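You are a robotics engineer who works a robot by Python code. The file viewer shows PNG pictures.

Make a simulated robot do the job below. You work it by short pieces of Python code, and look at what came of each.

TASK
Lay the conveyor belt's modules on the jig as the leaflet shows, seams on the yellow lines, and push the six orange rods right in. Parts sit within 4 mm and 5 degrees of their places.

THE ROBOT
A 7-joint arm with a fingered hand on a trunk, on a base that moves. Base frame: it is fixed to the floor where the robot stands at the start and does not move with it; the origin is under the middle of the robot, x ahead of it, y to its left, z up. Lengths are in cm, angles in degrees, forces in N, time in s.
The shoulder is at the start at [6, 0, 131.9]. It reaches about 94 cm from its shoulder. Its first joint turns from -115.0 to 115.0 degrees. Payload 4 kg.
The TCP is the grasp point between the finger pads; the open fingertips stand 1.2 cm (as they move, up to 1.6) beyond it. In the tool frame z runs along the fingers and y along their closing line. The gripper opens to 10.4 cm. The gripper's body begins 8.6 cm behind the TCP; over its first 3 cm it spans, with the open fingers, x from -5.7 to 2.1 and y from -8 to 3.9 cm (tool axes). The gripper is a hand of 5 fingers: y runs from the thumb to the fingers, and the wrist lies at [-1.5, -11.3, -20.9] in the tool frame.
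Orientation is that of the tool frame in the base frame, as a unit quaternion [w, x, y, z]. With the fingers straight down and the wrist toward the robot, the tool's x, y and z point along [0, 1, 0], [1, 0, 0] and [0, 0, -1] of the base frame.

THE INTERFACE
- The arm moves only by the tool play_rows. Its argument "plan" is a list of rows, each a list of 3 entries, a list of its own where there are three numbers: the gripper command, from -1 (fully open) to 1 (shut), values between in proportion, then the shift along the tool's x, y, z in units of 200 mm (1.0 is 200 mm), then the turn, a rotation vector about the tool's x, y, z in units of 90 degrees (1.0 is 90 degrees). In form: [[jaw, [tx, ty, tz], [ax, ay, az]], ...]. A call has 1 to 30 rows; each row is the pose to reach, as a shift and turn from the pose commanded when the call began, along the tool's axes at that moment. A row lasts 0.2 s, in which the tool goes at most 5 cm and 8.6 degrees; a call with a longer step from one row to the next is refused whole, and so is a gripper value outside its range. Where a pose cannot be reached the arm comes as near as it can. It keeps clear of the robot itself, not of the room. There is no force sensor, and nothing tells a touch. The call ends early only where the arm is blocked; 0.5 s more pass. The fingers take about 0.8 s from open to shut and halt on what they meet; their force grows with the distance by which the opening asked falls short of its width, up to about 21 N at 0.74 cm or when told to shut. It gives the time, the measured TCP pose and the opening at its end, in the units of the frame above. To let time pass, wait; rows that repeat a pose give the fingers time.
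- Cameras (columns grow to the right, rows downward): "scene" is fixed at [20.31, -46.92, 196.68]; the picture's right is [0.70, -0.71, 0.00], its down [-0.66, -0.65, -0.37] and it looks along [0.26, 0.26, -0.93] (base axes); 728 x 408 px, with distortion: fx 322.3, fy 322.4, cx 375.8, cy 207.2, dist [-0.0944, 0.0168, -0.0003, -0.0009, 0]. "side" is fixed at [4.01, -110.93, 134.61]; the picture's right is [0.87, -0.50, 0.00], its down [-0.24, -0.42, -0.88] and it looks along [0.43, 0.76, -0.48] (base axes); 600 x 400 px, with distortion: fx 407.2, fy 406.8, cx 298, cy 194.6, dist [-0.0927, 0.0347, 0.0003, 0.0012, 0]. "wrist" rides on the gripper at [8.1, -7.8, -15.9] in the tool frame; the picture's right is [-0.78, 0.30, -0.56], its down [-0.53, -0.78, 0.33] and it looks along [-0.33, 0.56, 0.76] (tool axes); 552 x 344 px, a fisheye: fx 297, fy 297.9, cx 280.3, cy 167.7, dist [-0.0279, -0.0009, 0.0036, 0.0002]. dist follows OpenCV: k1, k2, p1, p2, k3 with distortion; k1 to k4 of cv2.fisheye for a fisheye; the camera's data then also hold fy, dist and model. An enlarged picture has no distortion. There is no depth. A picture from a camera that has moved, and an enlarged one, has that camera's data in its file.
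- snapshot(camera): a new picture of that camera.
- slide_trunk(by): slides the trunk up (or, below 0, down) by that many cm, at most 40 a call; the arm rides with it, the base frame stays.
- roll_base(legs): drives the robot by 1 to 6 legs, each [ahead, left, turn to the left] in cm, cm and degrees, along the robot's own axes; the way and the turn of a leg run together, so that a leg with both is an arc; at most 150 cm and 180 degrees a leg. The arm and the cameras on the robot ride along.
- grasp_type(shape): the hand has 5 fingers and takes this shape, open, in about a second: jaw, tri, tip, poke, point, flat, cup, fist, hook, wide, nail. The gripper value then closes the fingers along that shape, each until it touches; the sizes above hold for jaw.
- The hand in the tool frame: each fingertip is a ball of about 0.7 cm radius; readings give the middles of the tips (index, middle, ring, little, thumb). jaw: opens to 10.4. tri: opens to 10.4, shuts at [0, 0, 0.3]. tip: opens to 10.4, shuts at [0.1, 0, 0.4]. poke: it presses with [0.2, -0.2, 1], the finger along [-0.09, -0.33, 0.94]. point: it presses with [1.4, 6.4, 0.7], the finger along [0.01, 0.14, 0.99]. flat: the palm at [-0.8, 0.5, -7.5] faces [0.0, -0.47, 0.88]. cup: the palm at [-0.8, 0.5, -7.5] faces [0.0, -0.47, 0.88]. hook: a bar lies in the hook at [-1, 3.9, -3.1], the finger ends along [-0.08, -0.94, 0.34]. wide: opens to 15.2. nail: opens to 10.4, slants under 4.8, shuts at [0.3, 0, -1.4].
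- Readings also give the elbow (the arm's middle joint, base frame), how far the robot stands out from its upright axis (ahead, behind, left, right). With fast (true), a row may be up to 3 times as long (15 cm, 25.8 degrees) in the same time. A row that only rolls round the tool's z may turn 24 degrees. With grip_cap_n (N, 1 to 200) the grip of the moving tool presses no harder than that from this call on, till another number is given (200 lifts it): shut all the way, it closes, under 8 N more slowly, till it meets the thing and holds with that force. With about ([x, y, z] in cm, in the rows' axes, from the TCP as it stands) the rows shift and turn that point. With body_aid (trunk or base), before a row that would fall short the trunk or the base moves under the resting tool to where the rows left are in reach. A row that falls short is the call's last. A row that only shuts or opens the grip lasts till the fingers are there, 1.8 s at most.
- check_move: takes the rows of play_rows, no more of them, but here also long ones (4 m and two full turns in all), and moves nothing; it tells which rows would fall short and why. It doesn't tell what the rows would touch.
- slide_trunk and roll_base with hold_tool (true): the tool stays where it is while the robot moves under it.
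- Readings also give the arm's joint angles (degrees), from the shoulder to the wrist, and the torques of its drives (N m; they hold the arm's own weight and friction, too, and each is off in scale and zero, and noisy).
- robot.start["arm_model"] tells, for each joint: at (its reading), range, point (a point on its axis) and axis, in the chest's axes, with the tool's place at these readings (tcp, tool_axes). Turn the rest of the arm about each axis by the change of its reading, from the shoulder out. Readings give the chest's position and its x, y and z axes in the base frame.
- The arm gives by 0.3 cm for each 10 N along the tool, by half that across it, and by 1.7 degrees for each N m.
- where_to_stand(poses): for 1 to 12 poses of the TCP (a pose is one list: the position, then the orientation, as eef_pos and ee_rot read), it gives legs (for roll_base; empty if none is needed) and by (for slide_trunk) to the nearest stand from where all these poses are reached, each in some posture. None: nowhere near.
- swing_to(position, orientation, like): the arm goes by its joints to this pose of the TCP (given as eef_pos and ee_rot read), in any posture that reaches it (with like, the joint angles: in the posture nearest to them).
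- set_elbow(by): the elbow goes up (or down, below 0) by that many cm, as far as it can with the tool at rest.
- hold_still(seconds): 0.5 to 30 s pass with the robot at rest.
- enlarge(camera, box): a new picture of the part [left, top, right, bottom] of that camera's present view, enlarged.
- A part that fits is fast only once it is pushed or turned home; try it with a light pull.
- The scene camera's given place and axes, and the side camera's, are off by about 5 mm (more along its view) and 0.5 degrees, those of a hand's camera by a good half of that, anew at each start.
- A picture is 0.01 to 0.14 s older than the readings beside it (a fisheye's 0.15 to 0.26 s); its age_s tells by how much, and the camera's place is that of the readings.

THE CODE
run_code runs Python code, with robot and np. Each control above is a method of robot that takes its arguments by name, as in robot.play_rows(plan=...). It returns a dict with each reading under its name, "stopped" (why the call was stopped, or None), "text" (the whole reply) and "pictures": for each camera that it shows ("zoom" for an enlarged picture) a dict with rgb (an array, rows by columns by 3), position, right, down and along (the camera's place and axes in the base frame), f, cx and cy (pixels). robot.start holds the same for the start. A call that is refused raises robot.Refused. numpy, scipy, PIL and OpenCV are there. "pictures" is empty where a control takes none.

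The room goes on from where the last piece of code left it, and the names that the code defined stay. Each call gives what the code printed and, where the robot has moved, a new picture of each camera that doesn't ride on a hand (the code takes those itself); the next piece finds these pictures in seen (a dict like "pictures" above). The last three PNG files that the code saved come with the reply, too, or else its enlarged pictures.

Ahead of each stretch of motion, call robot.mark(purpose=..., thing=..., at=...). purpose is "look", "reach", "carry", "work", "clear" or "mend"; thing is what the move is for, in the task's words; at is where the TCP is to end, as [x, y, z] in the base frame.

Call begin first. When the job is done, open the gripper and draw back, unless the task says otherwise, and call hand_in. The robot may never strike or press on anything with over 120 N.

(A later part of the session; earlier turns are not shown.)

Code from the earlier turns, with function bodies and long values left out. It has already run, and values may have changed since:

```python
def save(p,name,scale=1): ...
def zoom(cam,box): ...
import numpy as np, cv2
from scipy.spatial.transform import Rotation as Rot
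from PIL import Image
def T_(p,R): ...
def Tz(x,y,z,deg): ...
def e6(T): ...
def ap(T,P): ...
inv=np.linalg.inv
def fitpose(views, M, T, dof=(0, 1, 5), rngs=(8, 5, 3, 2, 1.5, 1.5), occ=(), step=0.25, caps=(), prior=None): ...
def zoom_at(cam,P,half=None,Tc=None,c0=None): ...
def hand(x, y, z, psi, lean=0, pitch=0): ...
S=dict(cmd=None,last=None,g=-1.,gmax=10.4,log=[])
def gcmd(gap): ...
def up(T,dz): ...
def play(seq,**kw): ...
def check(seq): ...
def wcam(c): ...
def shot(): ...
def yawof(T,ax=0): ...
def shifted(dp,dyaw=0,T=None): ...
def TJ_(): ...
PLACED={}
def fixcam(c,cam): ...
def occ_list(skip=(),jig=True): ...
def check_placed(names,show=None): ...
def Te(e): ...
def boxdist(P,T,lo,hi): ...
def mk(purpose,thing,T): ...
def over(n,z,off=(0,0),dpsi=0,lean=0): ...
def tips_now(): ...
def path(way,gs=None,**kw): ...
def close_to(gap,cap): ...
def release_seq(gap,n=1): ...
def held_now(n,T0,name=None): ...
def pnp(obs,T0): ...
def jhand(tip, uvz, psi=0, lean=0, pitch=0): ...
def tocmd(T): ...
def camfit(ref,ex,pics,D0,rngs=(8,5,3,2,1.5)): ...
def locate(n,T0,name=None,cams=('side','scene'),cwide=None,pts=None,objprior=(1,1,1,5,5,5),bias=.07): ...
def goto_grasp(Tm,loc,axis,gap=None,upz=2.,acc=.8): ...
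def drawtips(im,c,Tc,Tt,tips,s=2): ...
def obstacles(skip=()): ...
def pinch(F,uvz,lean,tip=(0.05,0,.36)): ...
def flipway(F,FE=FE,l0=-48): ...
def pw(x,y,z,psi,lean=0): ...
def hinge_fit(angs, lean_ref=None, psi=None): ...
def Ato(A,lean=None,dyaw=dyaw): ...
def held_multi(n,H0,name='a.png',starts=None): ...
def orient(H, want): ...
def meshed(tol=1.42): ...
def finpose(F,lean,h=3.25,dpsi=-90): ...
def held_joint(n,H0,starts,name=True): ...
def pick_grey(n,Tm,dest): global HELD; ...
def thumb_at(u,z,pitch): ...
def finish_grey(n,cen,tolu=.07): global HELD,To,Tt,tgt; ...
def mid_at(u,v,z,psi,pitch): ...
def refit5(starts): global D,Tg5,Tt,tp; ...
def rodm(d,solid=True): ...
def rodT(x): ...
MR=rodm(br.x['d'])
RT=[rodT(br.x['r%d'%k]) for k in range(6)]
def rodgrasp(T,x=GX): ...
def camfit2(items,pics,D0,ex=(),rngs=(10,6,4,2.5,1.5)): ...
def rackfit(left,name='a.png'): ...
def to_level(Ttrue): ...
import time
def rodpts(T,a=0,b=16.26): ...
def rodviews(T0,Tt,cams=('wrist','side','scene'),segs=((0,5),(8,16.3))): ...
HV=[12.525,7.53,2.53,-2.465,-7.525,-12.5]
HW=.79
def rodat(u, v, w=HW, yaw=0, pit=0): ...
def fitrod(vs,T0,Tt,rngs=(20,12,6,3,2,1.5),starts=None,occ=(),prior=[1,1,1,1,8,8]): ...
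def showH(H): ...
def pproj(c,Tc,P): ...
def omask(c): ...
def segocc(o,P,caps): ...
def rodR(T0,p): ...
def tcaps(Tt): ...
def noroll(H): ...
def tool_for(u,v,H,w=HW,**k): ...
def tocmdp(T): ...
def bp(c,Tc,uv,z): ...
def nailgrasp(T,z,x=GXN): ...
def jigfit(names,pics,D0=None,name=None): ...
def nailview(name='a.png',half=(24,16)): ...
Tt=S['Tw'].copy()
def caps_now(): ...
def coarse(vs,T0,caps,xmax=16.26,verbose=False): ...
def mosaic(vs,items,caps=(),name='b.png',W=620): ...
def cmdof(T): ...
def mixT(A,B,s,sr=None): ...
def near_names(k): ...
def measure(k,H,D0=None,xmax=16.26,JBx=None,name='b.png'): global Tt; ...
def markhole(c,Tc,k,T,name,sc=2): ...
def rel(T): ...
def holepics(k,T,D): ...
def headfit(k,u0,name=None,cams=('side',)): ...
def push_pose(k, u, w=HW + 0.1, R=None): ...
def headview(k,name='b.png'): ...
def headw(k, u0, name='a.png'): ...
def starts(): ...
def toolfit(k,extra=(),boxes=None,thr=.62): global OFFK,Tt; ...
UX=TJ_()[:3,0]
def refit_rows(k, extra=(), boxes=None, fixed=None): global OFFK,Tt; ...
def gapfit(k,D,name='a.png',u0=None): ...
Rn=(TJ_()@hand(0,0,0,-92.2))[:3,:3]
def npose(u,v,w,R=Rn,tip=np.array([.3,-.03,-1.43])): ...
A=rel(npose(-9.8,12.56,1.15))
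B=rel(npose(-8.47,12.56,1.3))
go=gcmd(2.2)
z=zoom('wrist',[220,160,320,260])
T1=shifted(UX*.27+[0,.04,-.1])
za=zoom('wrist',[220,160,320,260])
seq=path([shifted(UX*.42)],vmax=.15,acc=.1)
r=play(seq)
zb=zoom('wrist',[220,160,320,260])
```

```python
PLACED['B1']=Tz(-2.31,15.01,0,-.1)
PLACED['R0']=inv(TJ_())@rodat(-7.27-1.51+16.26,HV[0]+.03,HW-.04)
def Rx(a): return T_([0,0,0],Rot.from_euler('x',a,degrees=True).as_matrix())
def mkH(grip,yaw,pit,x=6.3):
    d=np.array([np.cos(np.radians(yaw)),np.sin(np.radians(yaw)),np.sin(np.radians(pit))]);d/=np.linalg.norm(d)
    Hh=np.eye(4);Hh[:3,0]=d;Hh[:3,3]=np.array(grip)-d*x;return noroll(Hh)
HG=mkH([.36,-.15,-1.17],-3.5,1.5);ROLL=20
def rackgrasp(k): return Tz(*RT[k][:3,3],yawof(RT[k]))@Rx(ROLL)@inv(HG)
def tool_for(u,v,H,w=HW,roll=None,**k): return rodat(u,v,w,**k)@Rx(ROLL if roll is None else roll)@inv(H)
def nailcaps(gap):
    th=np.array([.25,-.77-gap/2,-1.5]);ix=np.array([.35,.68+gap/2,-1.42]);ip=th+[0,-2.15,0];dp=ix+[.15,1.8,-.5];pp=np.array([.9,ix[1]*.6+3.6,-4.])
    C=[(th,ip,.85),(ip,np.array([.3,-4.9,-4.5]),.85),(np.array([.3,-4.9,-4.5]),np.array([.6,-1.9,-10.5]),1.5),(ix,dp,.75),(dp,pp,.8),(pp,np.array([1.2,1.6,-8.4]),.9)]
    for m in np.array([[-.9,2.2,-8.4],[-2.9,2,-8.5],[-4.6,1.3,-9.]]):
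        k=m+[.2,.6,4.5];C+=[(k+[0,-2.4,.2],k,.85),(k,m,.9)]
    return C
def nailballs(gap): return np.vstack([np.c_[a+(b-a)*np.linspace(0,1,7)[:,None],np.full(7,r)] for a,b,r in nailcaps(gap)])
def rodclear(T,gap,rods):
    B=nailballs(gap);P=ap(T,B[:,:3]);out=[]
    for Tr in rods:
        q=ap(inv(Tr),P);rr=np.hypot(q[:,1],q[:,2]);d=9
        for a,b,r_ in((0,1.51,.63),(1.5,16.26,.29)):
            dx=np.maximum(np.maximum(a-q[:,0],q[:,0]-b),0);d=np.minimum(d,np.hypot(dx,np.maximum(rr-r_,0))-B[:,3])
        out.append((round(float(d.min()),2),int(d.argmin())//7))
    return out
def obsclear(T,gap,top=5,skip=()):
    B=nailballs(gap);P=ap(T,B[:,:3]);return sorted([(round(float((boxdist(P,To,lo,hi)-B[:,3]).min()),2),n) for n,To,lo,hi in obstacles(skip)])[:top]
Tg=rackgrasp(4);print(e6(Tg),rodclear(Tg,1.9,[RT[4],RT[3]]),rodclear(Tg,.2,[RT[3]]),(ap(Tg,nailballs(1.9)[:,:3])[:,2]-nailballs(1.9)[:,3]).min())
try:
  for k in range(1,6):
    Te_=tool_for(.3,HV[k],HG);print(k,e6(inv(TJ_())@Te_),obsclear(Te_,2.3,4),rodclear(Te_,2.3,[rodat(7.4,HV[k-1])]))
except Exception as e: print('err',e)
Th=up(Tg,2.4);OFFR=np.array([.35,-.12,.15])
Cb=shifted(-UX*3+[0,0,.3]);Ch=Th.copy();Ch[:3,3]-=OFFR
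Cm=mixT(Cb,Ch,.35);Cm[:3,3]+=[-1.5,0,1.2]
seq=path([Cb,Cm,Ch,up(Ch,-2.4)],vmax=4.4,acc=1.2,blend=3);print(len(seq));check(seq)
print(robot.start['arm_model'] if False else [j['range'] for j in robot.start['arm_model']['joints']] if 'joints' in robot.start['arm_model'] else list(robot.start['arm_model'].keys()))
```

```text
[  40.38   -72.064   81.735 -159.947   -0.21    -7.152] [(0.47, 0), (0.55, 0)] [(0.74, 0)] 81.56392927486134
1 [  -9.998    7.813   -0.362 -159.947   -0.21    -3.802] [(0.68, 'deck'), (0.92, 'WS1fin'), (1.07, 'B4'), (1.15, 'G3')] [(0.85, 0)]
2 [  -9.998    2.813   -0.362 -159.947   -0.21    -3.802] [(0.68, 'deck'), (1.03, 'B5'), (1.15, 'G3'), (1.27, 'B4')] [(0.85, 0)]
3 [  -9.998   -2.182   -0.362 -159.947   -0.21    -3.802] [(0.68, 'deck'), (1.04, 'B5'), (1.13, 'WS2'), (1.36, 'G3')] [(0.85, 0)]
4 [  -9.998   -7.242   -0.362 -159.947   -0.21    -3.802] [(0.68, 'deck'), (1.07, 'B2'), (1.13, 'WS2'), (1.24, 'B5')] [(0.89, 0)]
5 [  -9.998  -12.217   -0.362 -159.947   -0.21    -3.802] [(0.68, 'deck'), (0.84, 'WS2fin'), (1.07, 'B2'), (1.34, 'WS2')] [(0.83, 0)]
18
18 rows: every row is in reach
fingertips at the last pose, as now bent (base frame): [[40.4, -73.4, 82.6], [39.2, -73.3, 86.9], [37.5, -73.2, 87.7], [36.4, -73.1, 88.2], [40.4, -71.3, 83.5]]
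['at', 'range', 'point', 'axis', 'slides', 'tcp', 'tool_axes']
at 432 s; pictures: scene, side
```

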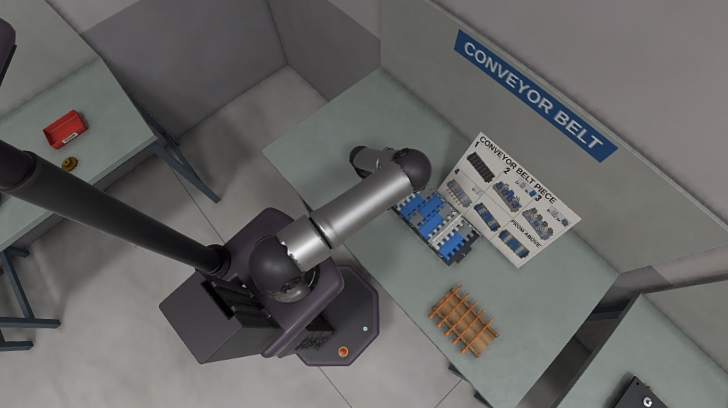

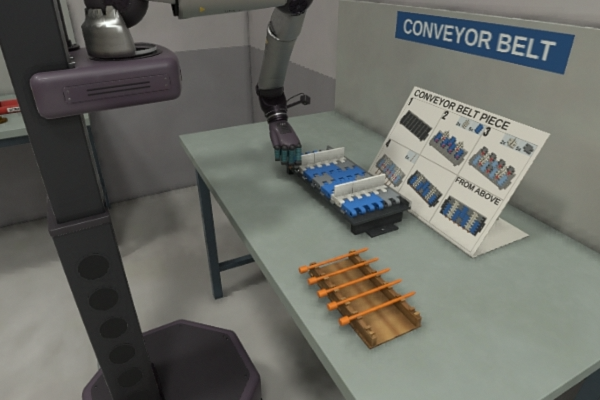

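```python
GO=gcmd(1.9)
def to_rack(k,left,Cb):
    Tg=rackgrasp(k);Ch=up(Tg,2.4);Ch[:3,3]-=OFFR
    Cm=mixT(Cb,Ch,.72,.9);Cm[:3,3]+=[-.5,0,1.6]
    seq=path([Cb,Cm,Ch],vmax=4.2,acc=1.0,blend=3)
    print(len(seq),'rods',min(min(rodclear(T,1.9,[RT[j] for j in left])) for g,T in seq),'obs',min(obsclear(T,1.9,1,skip=('rack',))[0] for g,T in seq[2:]))
    return Tg,seq
mk('clear','orange rod',shifted(-UX*3,T=Tt))
r=play([(GO,S['cmd'].copy())],grip_cap_n=5);print(r['fingertips'])
Tg,seq=to_rack(4,[0,1,2,3,4],shifted(-UX*4+[0,0,.3]));mk('reach','orange rod',Tg);r=play(seq);print(r['fingertips'])
time.sleep(.3);w=shot();save(w,'a.png',2)
headview(0,'b.png')
z=zoom_at('scene',rodpts(TJ_()@PLACED['R0']));save(z,'c.png',1.5)
```

```text
t 433.2 stop None pos [54.78, -17.56, 84.29] err [ 0.127  0.102 -0.019] [-0.127  0.093 -0.314] gap 1.88 q [8.7, 89.5, 40.4, 88.0, 88.8, -77.6, -4.5] chest [8.99, -23.07, 131.62]
[[0.32, 1.74, -1.31], [-0.83, -0.35, -5.31], [-2.45, -0.63, -6.0], [-3.73, -0.66, -6.57], [0.16, -1.8, -1.5]]
19 rods (1.04, 3) obs (3.31, 'deck')
t 438.1 stop None pos [40.08, -71.88, 84.15] err [0.05  0.064 0.165] [ 0.147 -0.03  -0.105] gap 1.89 q [76.8, 82.1, 23.3, 72.4, 105.2, -29.7, -91.2] chest [8.81, -23.36, 131.76]
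[[0.2, 1.72, -1.34], [-0.82, -0.4, -4.65], [-2.49, -0.74, -5.45], [-3.63, -0.82, -6.24], [0.16, -1.8, -1.5]]
at 438 s; pictures: scene, side, a.png, b.png, c.png
```

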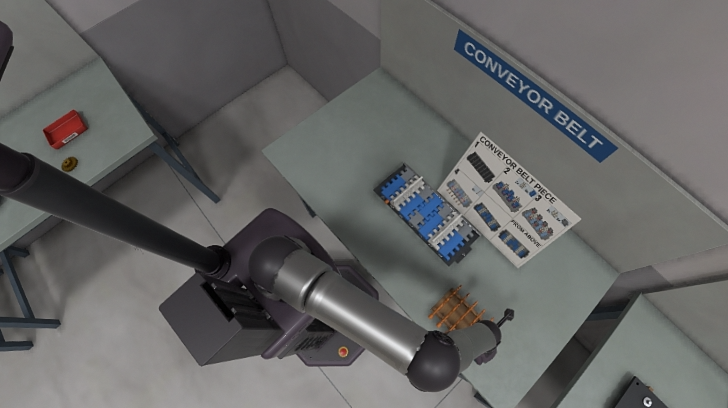

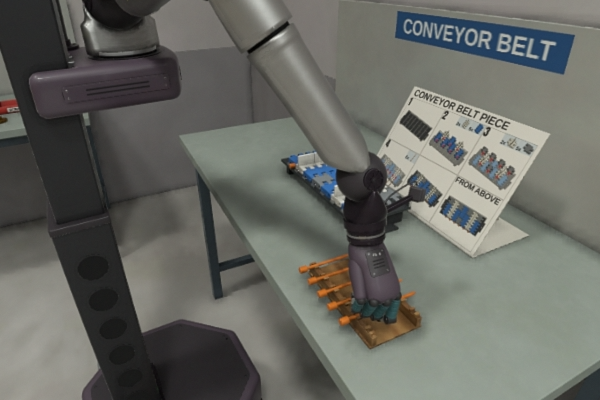

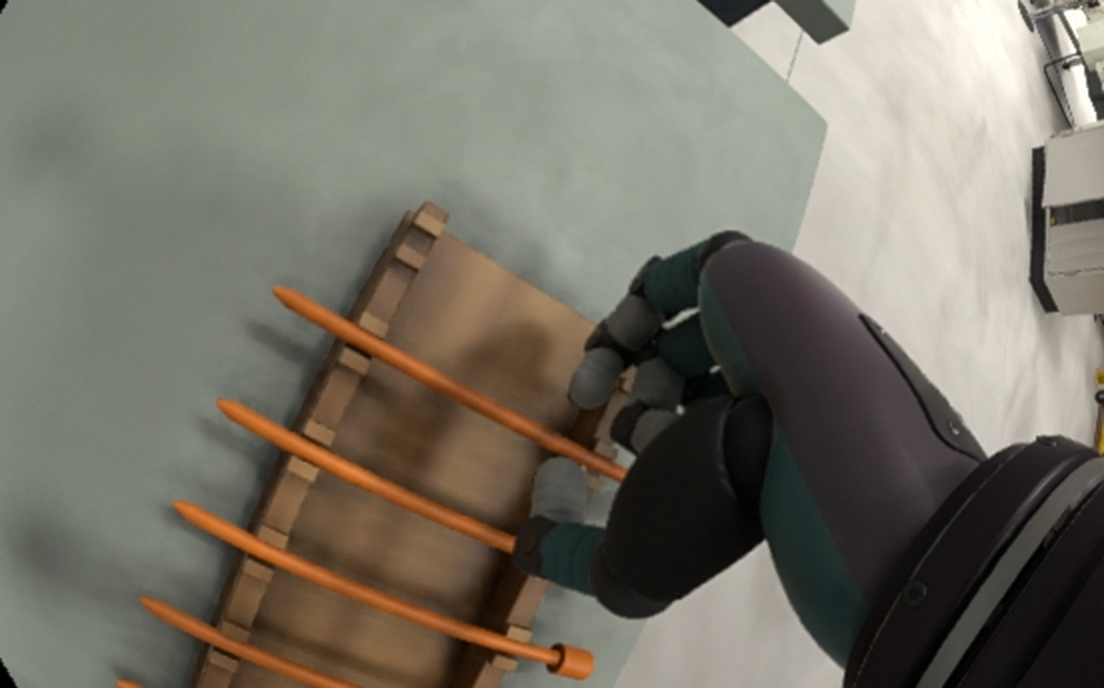

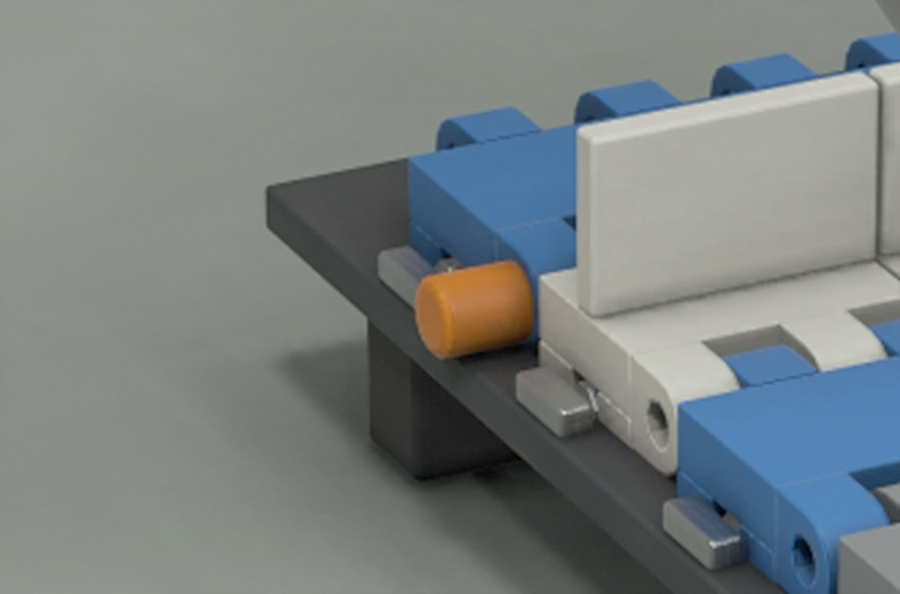

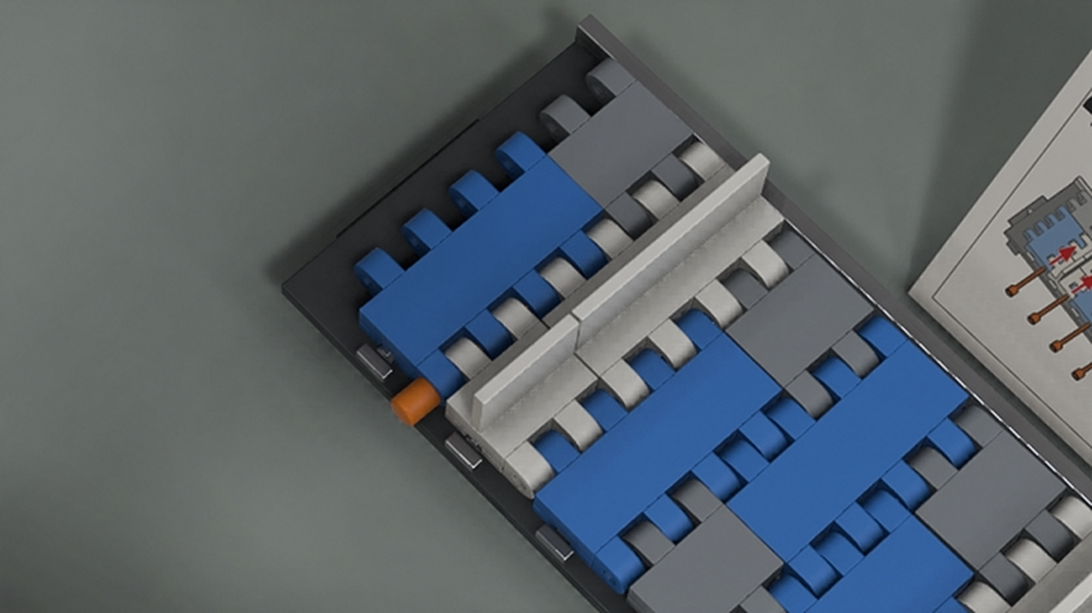

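```python
out=check_placed(['B1','G2','WS1','WL2','B4','G1'])
T0=TJ_()@PLACED['R0'];vs=[]
for cam in('side','scene'):
    c=zoom_at(cam,rodpts(T0,0,3));vs.append((c,fixcam(c,cam)))
T,i=fitpose(vs,MR,T0,dof=(0,1,2),rngs=(6,4,2.5,1.5),occ=occ_list(['R0'],jig=False)[:6],step=.1,caps=[(ap(T0,[2.2,0,0]),ap(T0,[16,0,0]),.65)]);print('R0',e6(inv(TJ_())@T),i)
def rackfit2(left,name='a.png'):
    global Tt
    shot();pics=[zoom('wrist',b) for b in [[100,110,250,260],[190,150,350,310],[70,210,204,344],[190,240,320,344]]];its=[(MR,RT[k]) for k in left];best=None
    b0=S['cmd'][:3,3]+OFFR-S['Tw'][:3,3]
    for d in([0,0,0],[0,.2,0],[0,-.2,0],[.2,0,0],[-.2,0,0],[0,0,.2],[0,0,-.2]):
        o=camfit2(its,pics,T_(b0+d,np.eye(3)))
        if best is None or o[2]>best[2]:best=o
        if o[2]>.75:break
    D,dv,inl=best;Tt=D@S['Tw'];print('rackfit',dv,inl,'off',(Tt[:3,3]-S['cmd'][:3,3]).round(2))
    if name: mosaic([(c,D@wcam(c)) for c in pics],its,tcaps(Tt),name,W=450)
    return inl
rackfit2([0,1,2,3,4]);print(e6(inv(Tg)@Tt))
nailview('b.png',(36,24))
```

```text
B1 [-2.287 14.993  0.032 -0.017 -0.28  -0.401] {'n': 494, 'inl': 0.86, 'rms': 0.29, 'sc': 359.1562137104926}
G2 [ 5.131 14.959  0.025 -0.093  0.104 -0.285] {'n': 192, 'inl': 0.87, 'rms': 0.33, 'sc': 137.78064334619825}
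WS1 [-4.909 10.01   0.043  0.163 -0.666 -0.191] {'n': 406, 'inl': 0.81, 'rms': 0.3, 'sc': 290.11573910032416}
WL2 [ 2.716 10.044 -0.256 -0.065 -0.177 -0.547] {'n': 386, 'inl': 0.93, 'rms': 0.24, 'sc': 327.9147560274679}
B4 [-2.553  5.017 -0.003  0.087  0.063 -0.237] {'n': 423, 'inl': 0.84, 'rms': 0.35, 'sc': 292.48950892322}
G1 [ 4.884  5.008  0.015  1.221  0.416 -0.006] {'n': 148, 'inl': 0.93, 'rms': 0.27, 'sc': 121.04043567599837}
R0 [-8.745 12.622  0.756  0.     0.     0.   ] {'n': 155, 'inl': 0.72, 'rms': 0.34, 'sc': 96.06174722898697}
rackfit [ 0.074 -0.257  0.142 -0.229  0.166  0.122] 0.89 off [ 0.33 -0.22  0.14]
[ 0.003 -0.724 -2.281 -0.003 -0.026  0.132]
at 438 s; pictures: a.png, b.png
```

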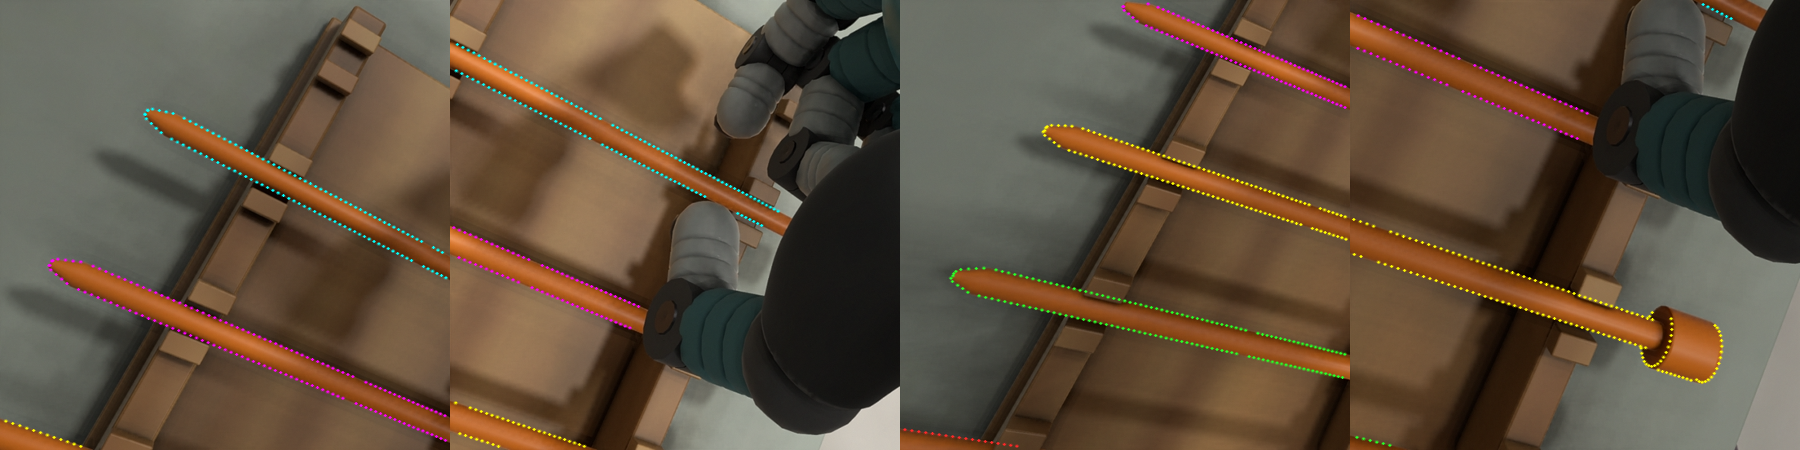

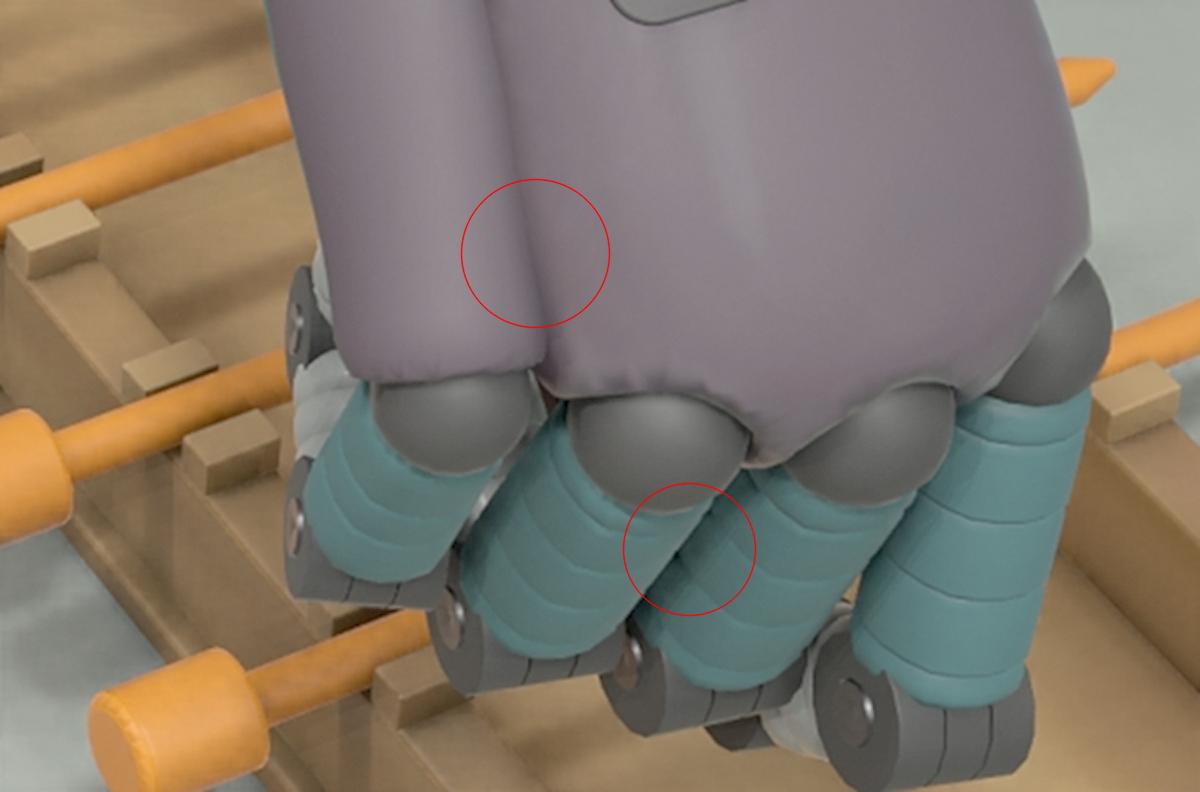

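```python
for n in('B1','G2','WS1','B4','G1'):
    e=e6(out[n]);PLACED[n]=Tz(e[0],e[1],0,e[5])
PLACED['WL2']=Tz(2.6,9.99,0,-.4);PLACED['R0']=T_([-8.745,12.6,.75],np.eye(3))
def descend(k,left):
    Tg=rackgrasp(k);seq=path([to_level(Tg)],vmax=.9,acc=.35);r=play(seq);time.sleep(.3)
    inl=rackfit2(left,None);e=e6(inv(Tg)@Tt);print('err in tool frame',e,r['fingertips']);return e,inl
e,inl=descend(4,[0,1,2,3,4])
if abs(e[1])<.2 and abs(e[2])<.13 and inl>.6:
    r=play([(1.0,S['cmd'].copy())],grip_cap_n=5);print(r['fingertips'])
time.sleep(.6);w=shot();z=zoom('wrist',[130,120,350,320]);save(z,'a.png',1.5)
z=zoom('wrist',[235,165,325,255]);z['rgb']=(255*(z['rgb']/255.)**.6).astype(np.uint8);save(z,'c.png',1.5)
```

```text
t 439.7 stop None pos [40.25, -71.83, 81.79] err [0.202 0.013 0.197] [0.153 0.063 0.027] gap 1.89 q [76.0, 85.4, 22.6, 69.5, 104.3, -28.9, -90.6] chest [8.82, -23.35, 131.76]
rackfit [ 0.005 -0.156  0.103  0.086 -0.033 -0.046] 0.85 off [ 0.35 -0.15  0.35]
err in tool frame [ 0.01  -0.142 -0.172  0.162  0.02   0.078] [[0.2, 1.72, -1.34], [-0.82, -0.4, -4.65], [-2.49, -0.74, -5.45], [-3.63, -0.82, -6.24], [0.16, -1.8, -1.5]]
at 440 s; pictures: scene, side, a.png, c.png
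```

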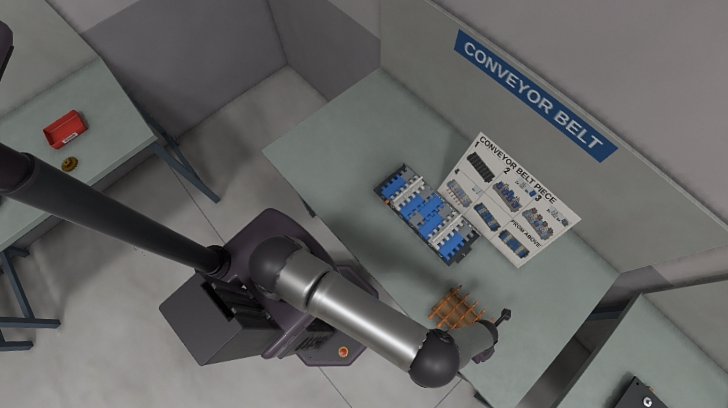

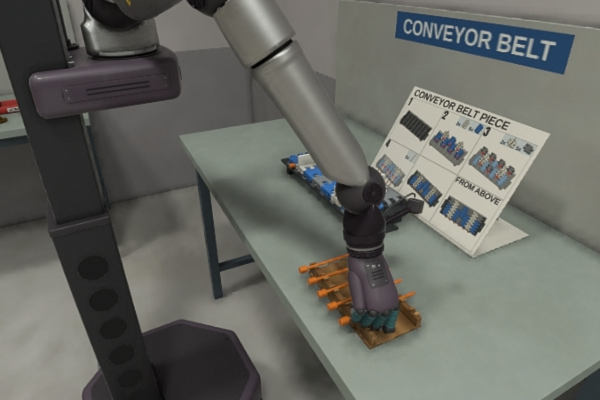

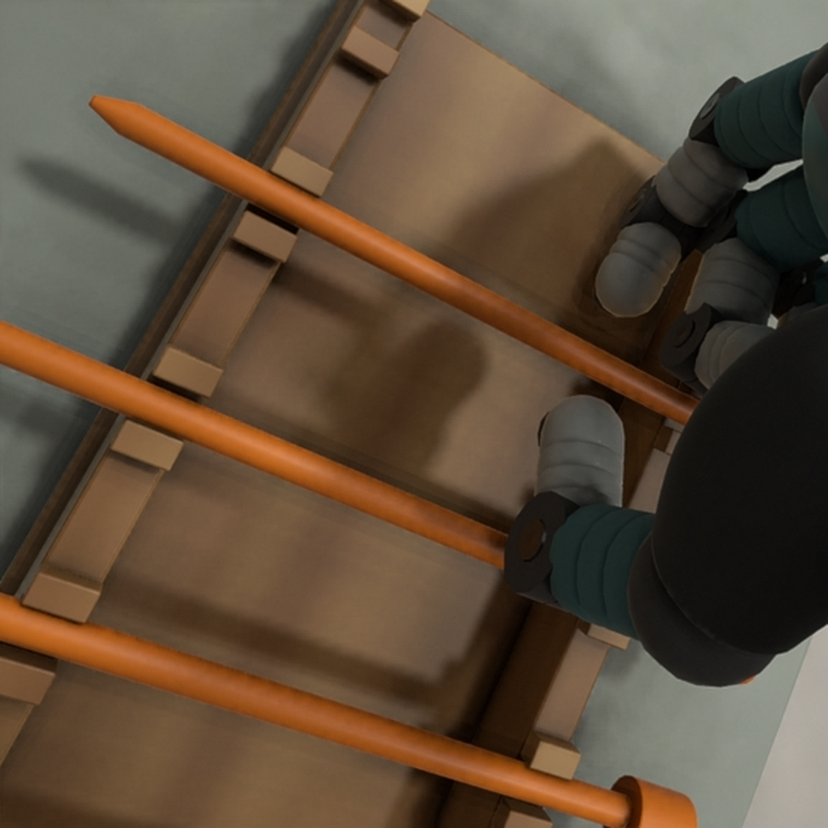

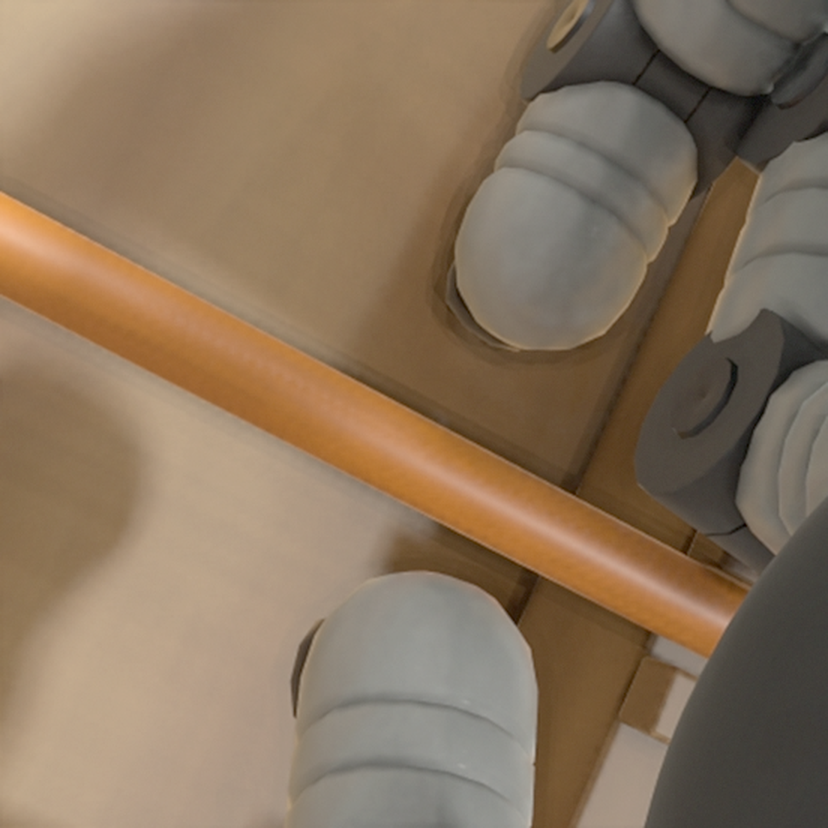

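```python
T1=to_level(Tg);r=play([(S['g'],T1),(1.0,T1),(1.0,T1)],grip_cap_n=5);print(r['fingertips'])
time.sleep(1.2)
def inhand(H0,left=None,name='b.png',cams=('wrist','side','scene')):
    global Tt
    if left: rackfit2(left,None)
    else: shot();Tt=T_(S['cmd'][:3,3]+OFFR,S['Tw'][:3,:3])
    vs=rodviews(Tt@H0,Tt,cams=cams,segs=((0,16.3),))
    T1=coarse(vs[:2],Tt@H0,tcaps(Tt));T,i=fitrod(vs[:2],T1,Tt,rngs=(8,5,3,2,1.5),starts=[(0,0)]);H=noroll(inv(Tt)@T);print(i);showH(H)
    if name:mosaic(vs,[(MR,T)],tcaps(Tt),name)
    return H,i
rackfit2([0,1,2,3],None);print(e6(inv(Tg)@Tt))
vs=rodviews(RT[4],Tt,segs=((0,16.3),));T,i=fitrod(vs[:2],RT[4],Tt,rngs=(12,8,5,3,2,1.5),starts=[(0,0)]);H=noroll(inv(Tt)@T);print(i,e6(inv(RT[4])@T));showH(H)
z=zoom('wrist',[235,165,325,255]);z['rgb']=(255*(z['rgb']/255.)**.6).astype(np.uint8);save(z,'c.png',1.5)
mosaic(vs,[(MR,T)],tcaps(Tt),'b.png')
```

```text
t 441.6 stop None pos [40.19, -71.92, 81.46] err [ 0.16  -0.004  0.077] [0.152 0.043 0.14 ] gap 0.11 q [76.0, 85.8, 22.6, 69.0, 104.3, -28.9, -91.0] chest [8.84, -23.36, 131.76]
[[0.39, 0.53, -1.45], [-0.86, -0.41, -5.6], [-2.47, -0.64, -6.23], [-3.64, -0.78, -6.89], [0.33, -1.25, -1.48]]
rackfit [ 0.146 -0.019  0.15   0.256  0.166  0.107] 0.83 off [ 0.42 -0.16  0.15]
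[ 0.07   0.076  0.188  0.276 -0.248 -0.036]
{'n': 171, 'inl': 0.89, 'rms': 0.26, 'sc': 133.7968745378687} [-0.03  -0.001 -0.109  0.004 -2.033 -0.212]
in hand: head [-6.03  0.19 -1.4 ] grip [ 0.45 -0.26 -1.47] tip [10.19 -0.93 -1.58] yaw -3.9 pitch -0.7
at 442 s; pictures: scene, side, c.png, b.png
```

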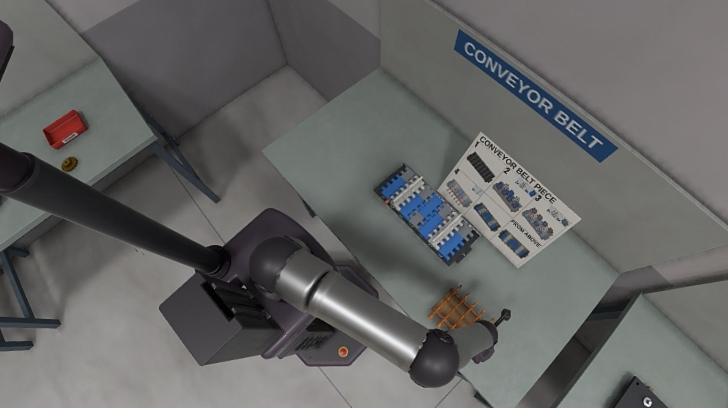

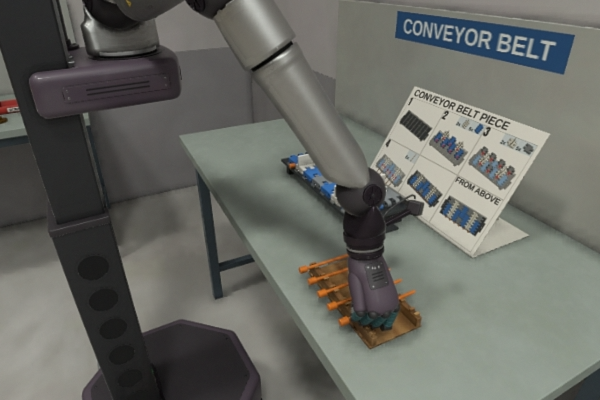

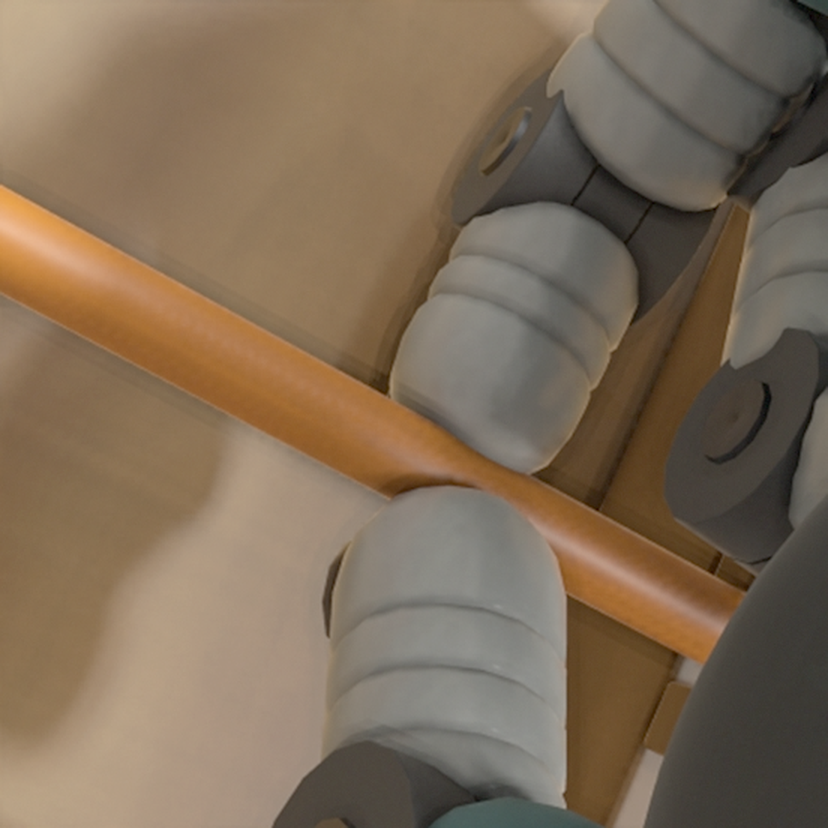

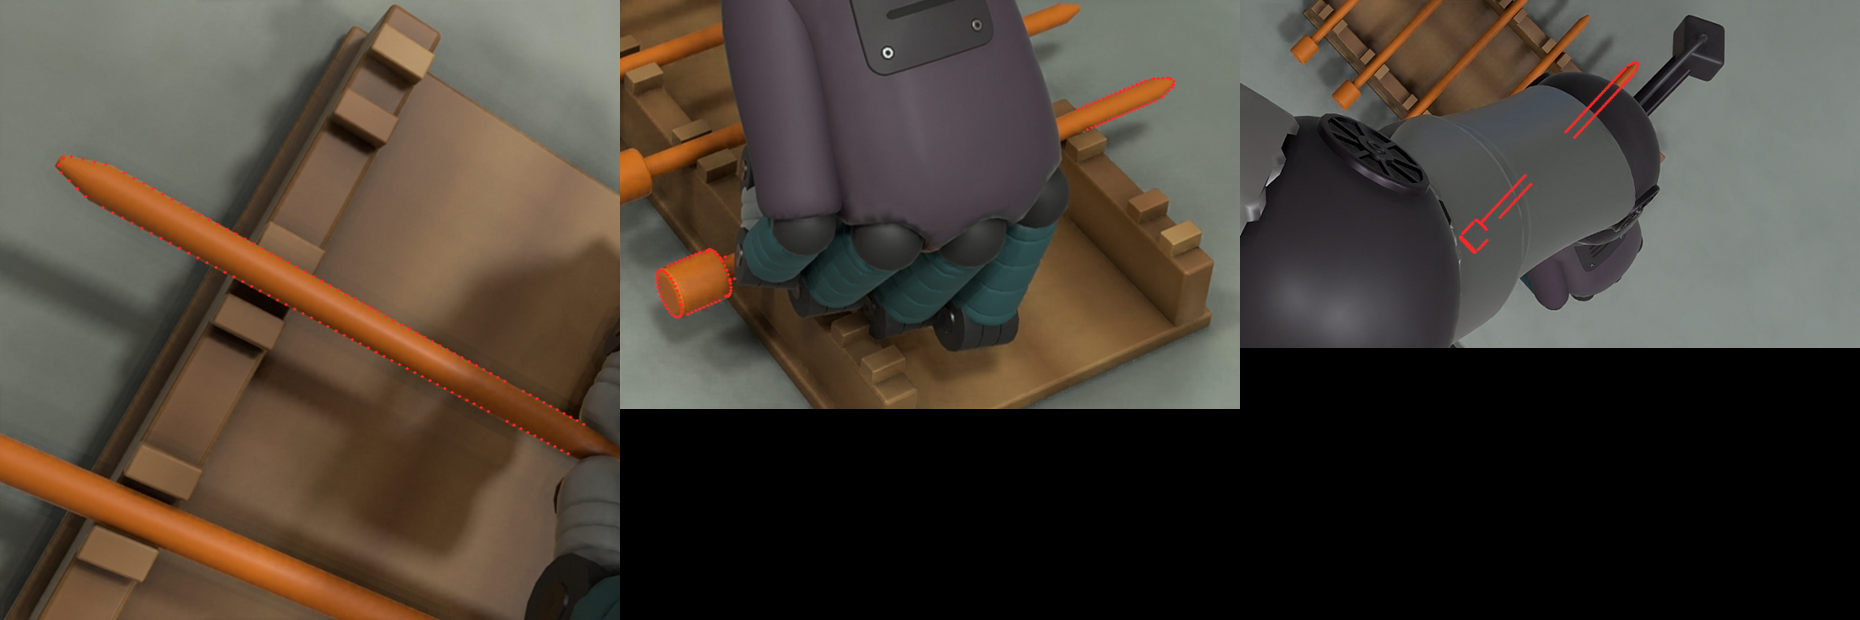

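```python
T1=shifted(-.24*S['cmd'][:3,2]-.03*S['cmd'][:3,1]);g1=gcmd(1.4)
r=play([(g1,S['cmd'].copy()),(g1,T1)]);print(r['fingertips']);time.sleep(.4)
rackfit2([0,1,2,3],None);e=e6(inv(Tg)@Tt);print(e)
vs=rodviews(RT[4],Tt,segs=((0,16.3),));T,i=fitrod(vs[:2],RT[4],Tt,rngs=(12,8,5,3,2,1.5),starts=[(0,0)]);H=noroll(inv(Tt)@T);print(i,e6(inv(RT[4])@T));showH(H)
zg=ap(H,[6.3,0,0])[2]
if -1.27<zg<-1.0:
    r=play([(1.0,S['cmd'].copy())],grip_cap_n=5);print(r['fingertips']);time.sleep(1.0)
    rackfit2([0,1,2,3],None)
    vs=rodviews(RT[4],Tt,segs=((0,16.3),));T,i=fitrod(vs[:2],RT[4],Tt,rngs=(12,8,5,3,2,1.5),starts=[(0,0)]);H=noroll(inv(Tt)@T);print(i,e6(inv(RT[4])@T));showH(H)
z=zoom('wrist',[235,165,325,255]);z['rgb']=(255*(z['rgb']/255.)**.6).astype(np.uint8);save(z,'c.png',1.5)
```

```text
t 443.3 stop None pos [40.39, -71.77, 81.75] err [0.368 0.199 0.131] [0.159 0.156 0.16 ] gap 1.6 q [75.9, 85.5, 22.7, 69.4, 104.3, -29.0, -90.8] chest [8.9, -23.34, 131.78]
[[0.36, 1.5, -1.37], [-0.89, -0.39, -4.49], [-2.53, -0.69, -5.6], [-3.63, -0.78, -6.23], [0.16, -1.51, -1.54]]
rackfit [ 0.054 -0.136 -0.069  0.274  0.074 -0.044] 0.84 off [0.52 0.05 0.05]
[ 0.146 -0.131  0.114  0.43  -0.167 -0.007]
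{'n': 180, 'inl': 0.83, 'rms': 0.31, 'sc': 128.7692877575649} [-0.06   0.096 -0.011 -0.     0.04  -0.359]
in hand: head [-6.14  0.27 -1.39] grip [ 0.35 -0.08 -1.24] tip [10.09 -0.61 -1.02] yaw -3.1 pitch 1.3
t 444.7 stop None pos [40.11, -72.02, 81.81] err [ 0.088 -0.051  0.191] [0.153 0.063 0.027] gap 0.27 q [76.2, 85.5, 22.7, 69.3, 104.4, -29.0, -91.0] chest [8.86, -23.4, 131.87]
[[0.38, 0.49, -1.43], [-0.94, -0.36, -5.25], [-2.54, -0.66, -6.11], [-3.61, -0.83, -6.63], [0.19, -1.08, -1.56]]
rackfit [ 0.084 -0.181 -0.108  0.323 -0.043 -0.057] 0.84 off [ 0.34 -0.14  0.06]
{'n': 171, 'inl': 0.83, 'rms': 0.29, 'sc': 124.81372780361617} [-0.144  0.158 -0.021 -0.     0.015 -0.628]
in hand: head [-6.07  0.04 -1.3 ] grip [ 0.42 -0.3  -1.14] tip [10.16 -0.8  -0.91] yaw -3.0 pitch 1.4
at 445 s; pictures: scene, side, c.png
```

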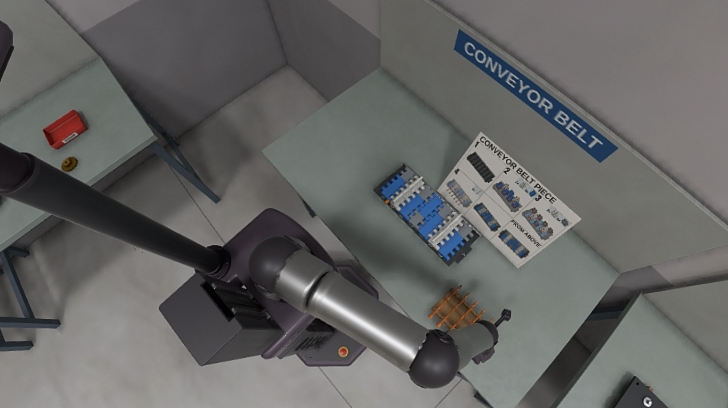

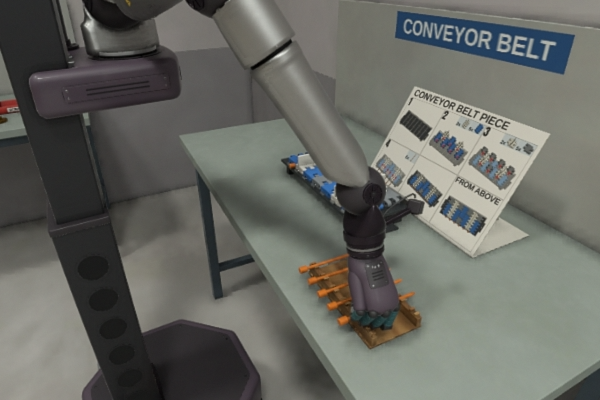

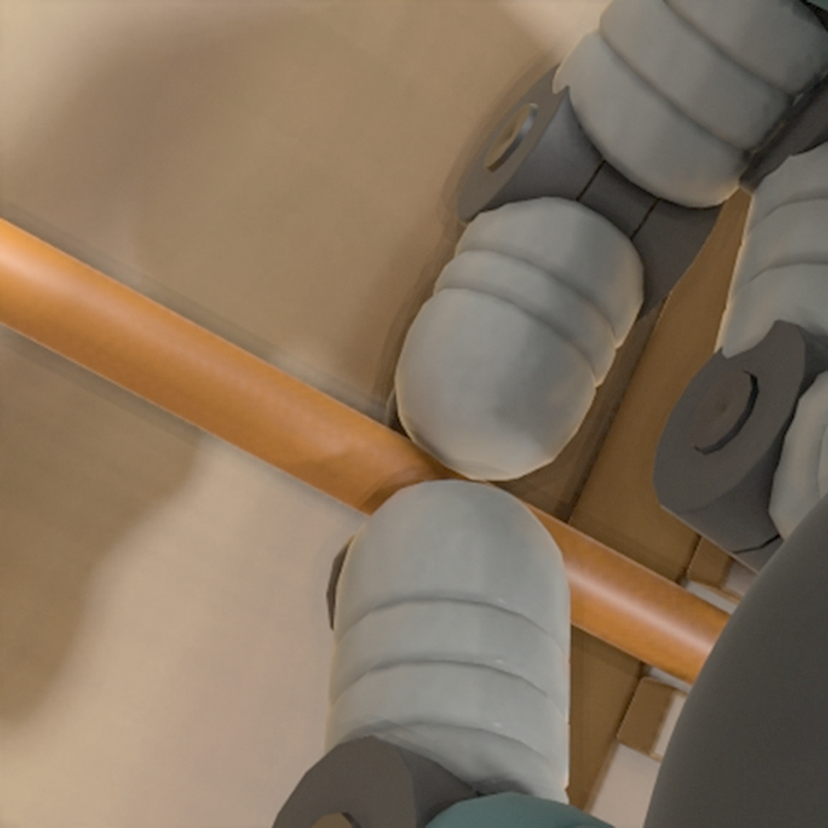

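```python
Tpre=tool_for(-8.9,HV[1],H);mk('carry','orange rod',Tpre)
seq=[(1.0,shifted([0,0,dz])) for dz in(.25,.8,1.5,2.2,2.7,2.9)];r=play(seq);print(r['fingertips']);time.sleep(.4)
H,i=inhand(H,[0,1,2,3])
z=zoom('wrist',[235,165,325,255]);z['rgb']=(255*(z['rgb']/255.)**.6).astype(np.uint8);save(z,'c.png',1.5)
OFFJ=np.array([.15,-.15,.08])
def carry_seq(k,H,left,vmax=1.9):
    Tp=tool_for(-8.9,HV[k],H);C=Tp.copy();C[:3,3]-=OFFJ
    Cm=tool_for(-10.2,HV[k]-7,H,w=1.15);Cm[:3,3]-=OFFJ
    seq=path([Cm,C],vmax=vmax,acc=.4,blend=5)
    Ts=[T_(T[:3,3]+OFFJ,T[:3,:3]) for g,T in seq]
    print(len(seq),'rods',min([min(rodclear(T,.2,[RT[j] for j in left])) for T in Ts]) if left else None,'tip u max',np.round([ap(inv(TJ_())@T@H,[16.26,0,0])[0] for T in Ts][::4],1));check(seq[-30:] if len(seq)<=30 else seq[:30])
    return seq
seq=carry_seq(1,H,[0,1,2,3])
```

```text
t 446.3 stop None pos [40.12, -71.97, 84.54] err [ 0.098 -0.001  0.021] [ 0.287  0.075 -0.091] gap 0.15 q [77.2, 81.5, 23.8, 73.0, 105.0, -30.2, -91.2] chest [8.86, -23.4, 131.87]
[[0.38, 0.49, -1.43], [-0.94, -0.36, -5.25], [-2.56, -0.64, -6.09], [-3.71, -0.64, -6.7], [0.19, -1.08, -1.56]]
rackfit [ 0.134 -0.152 -0.2    0.061  0.039  0.056] 0.86 off [ 0.34 -0.06 -0.1 ]
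{'n': 164, 'inl': 0.8, 'rms': 0.25, 'sc': 117.79065756706291}
in hand: head [-6.04 -0.05 -1.96] grip [ 0.4  -0.35 -1.13] tip [10.07 -0.8   0.12] yaw -2.6 pitch 7.3
32 rods (1.55, 4) tip u max [ -9.8  -9.8  -9.9 -10.  -10.  -10.1 -10.1  -9.2]
30 rows: every row is in reach
fingertips at the last pose, as now bent (base frame): [[44.0, -23.7, 85.4], [42.3, -24.0, 89.2], [40.6, -23.8, 89.8], [39.5, -23.8, 90.3], [44.0, -22.3, 86.1]]
at 446 s; pictures: scene, side, b.png, c.png
```

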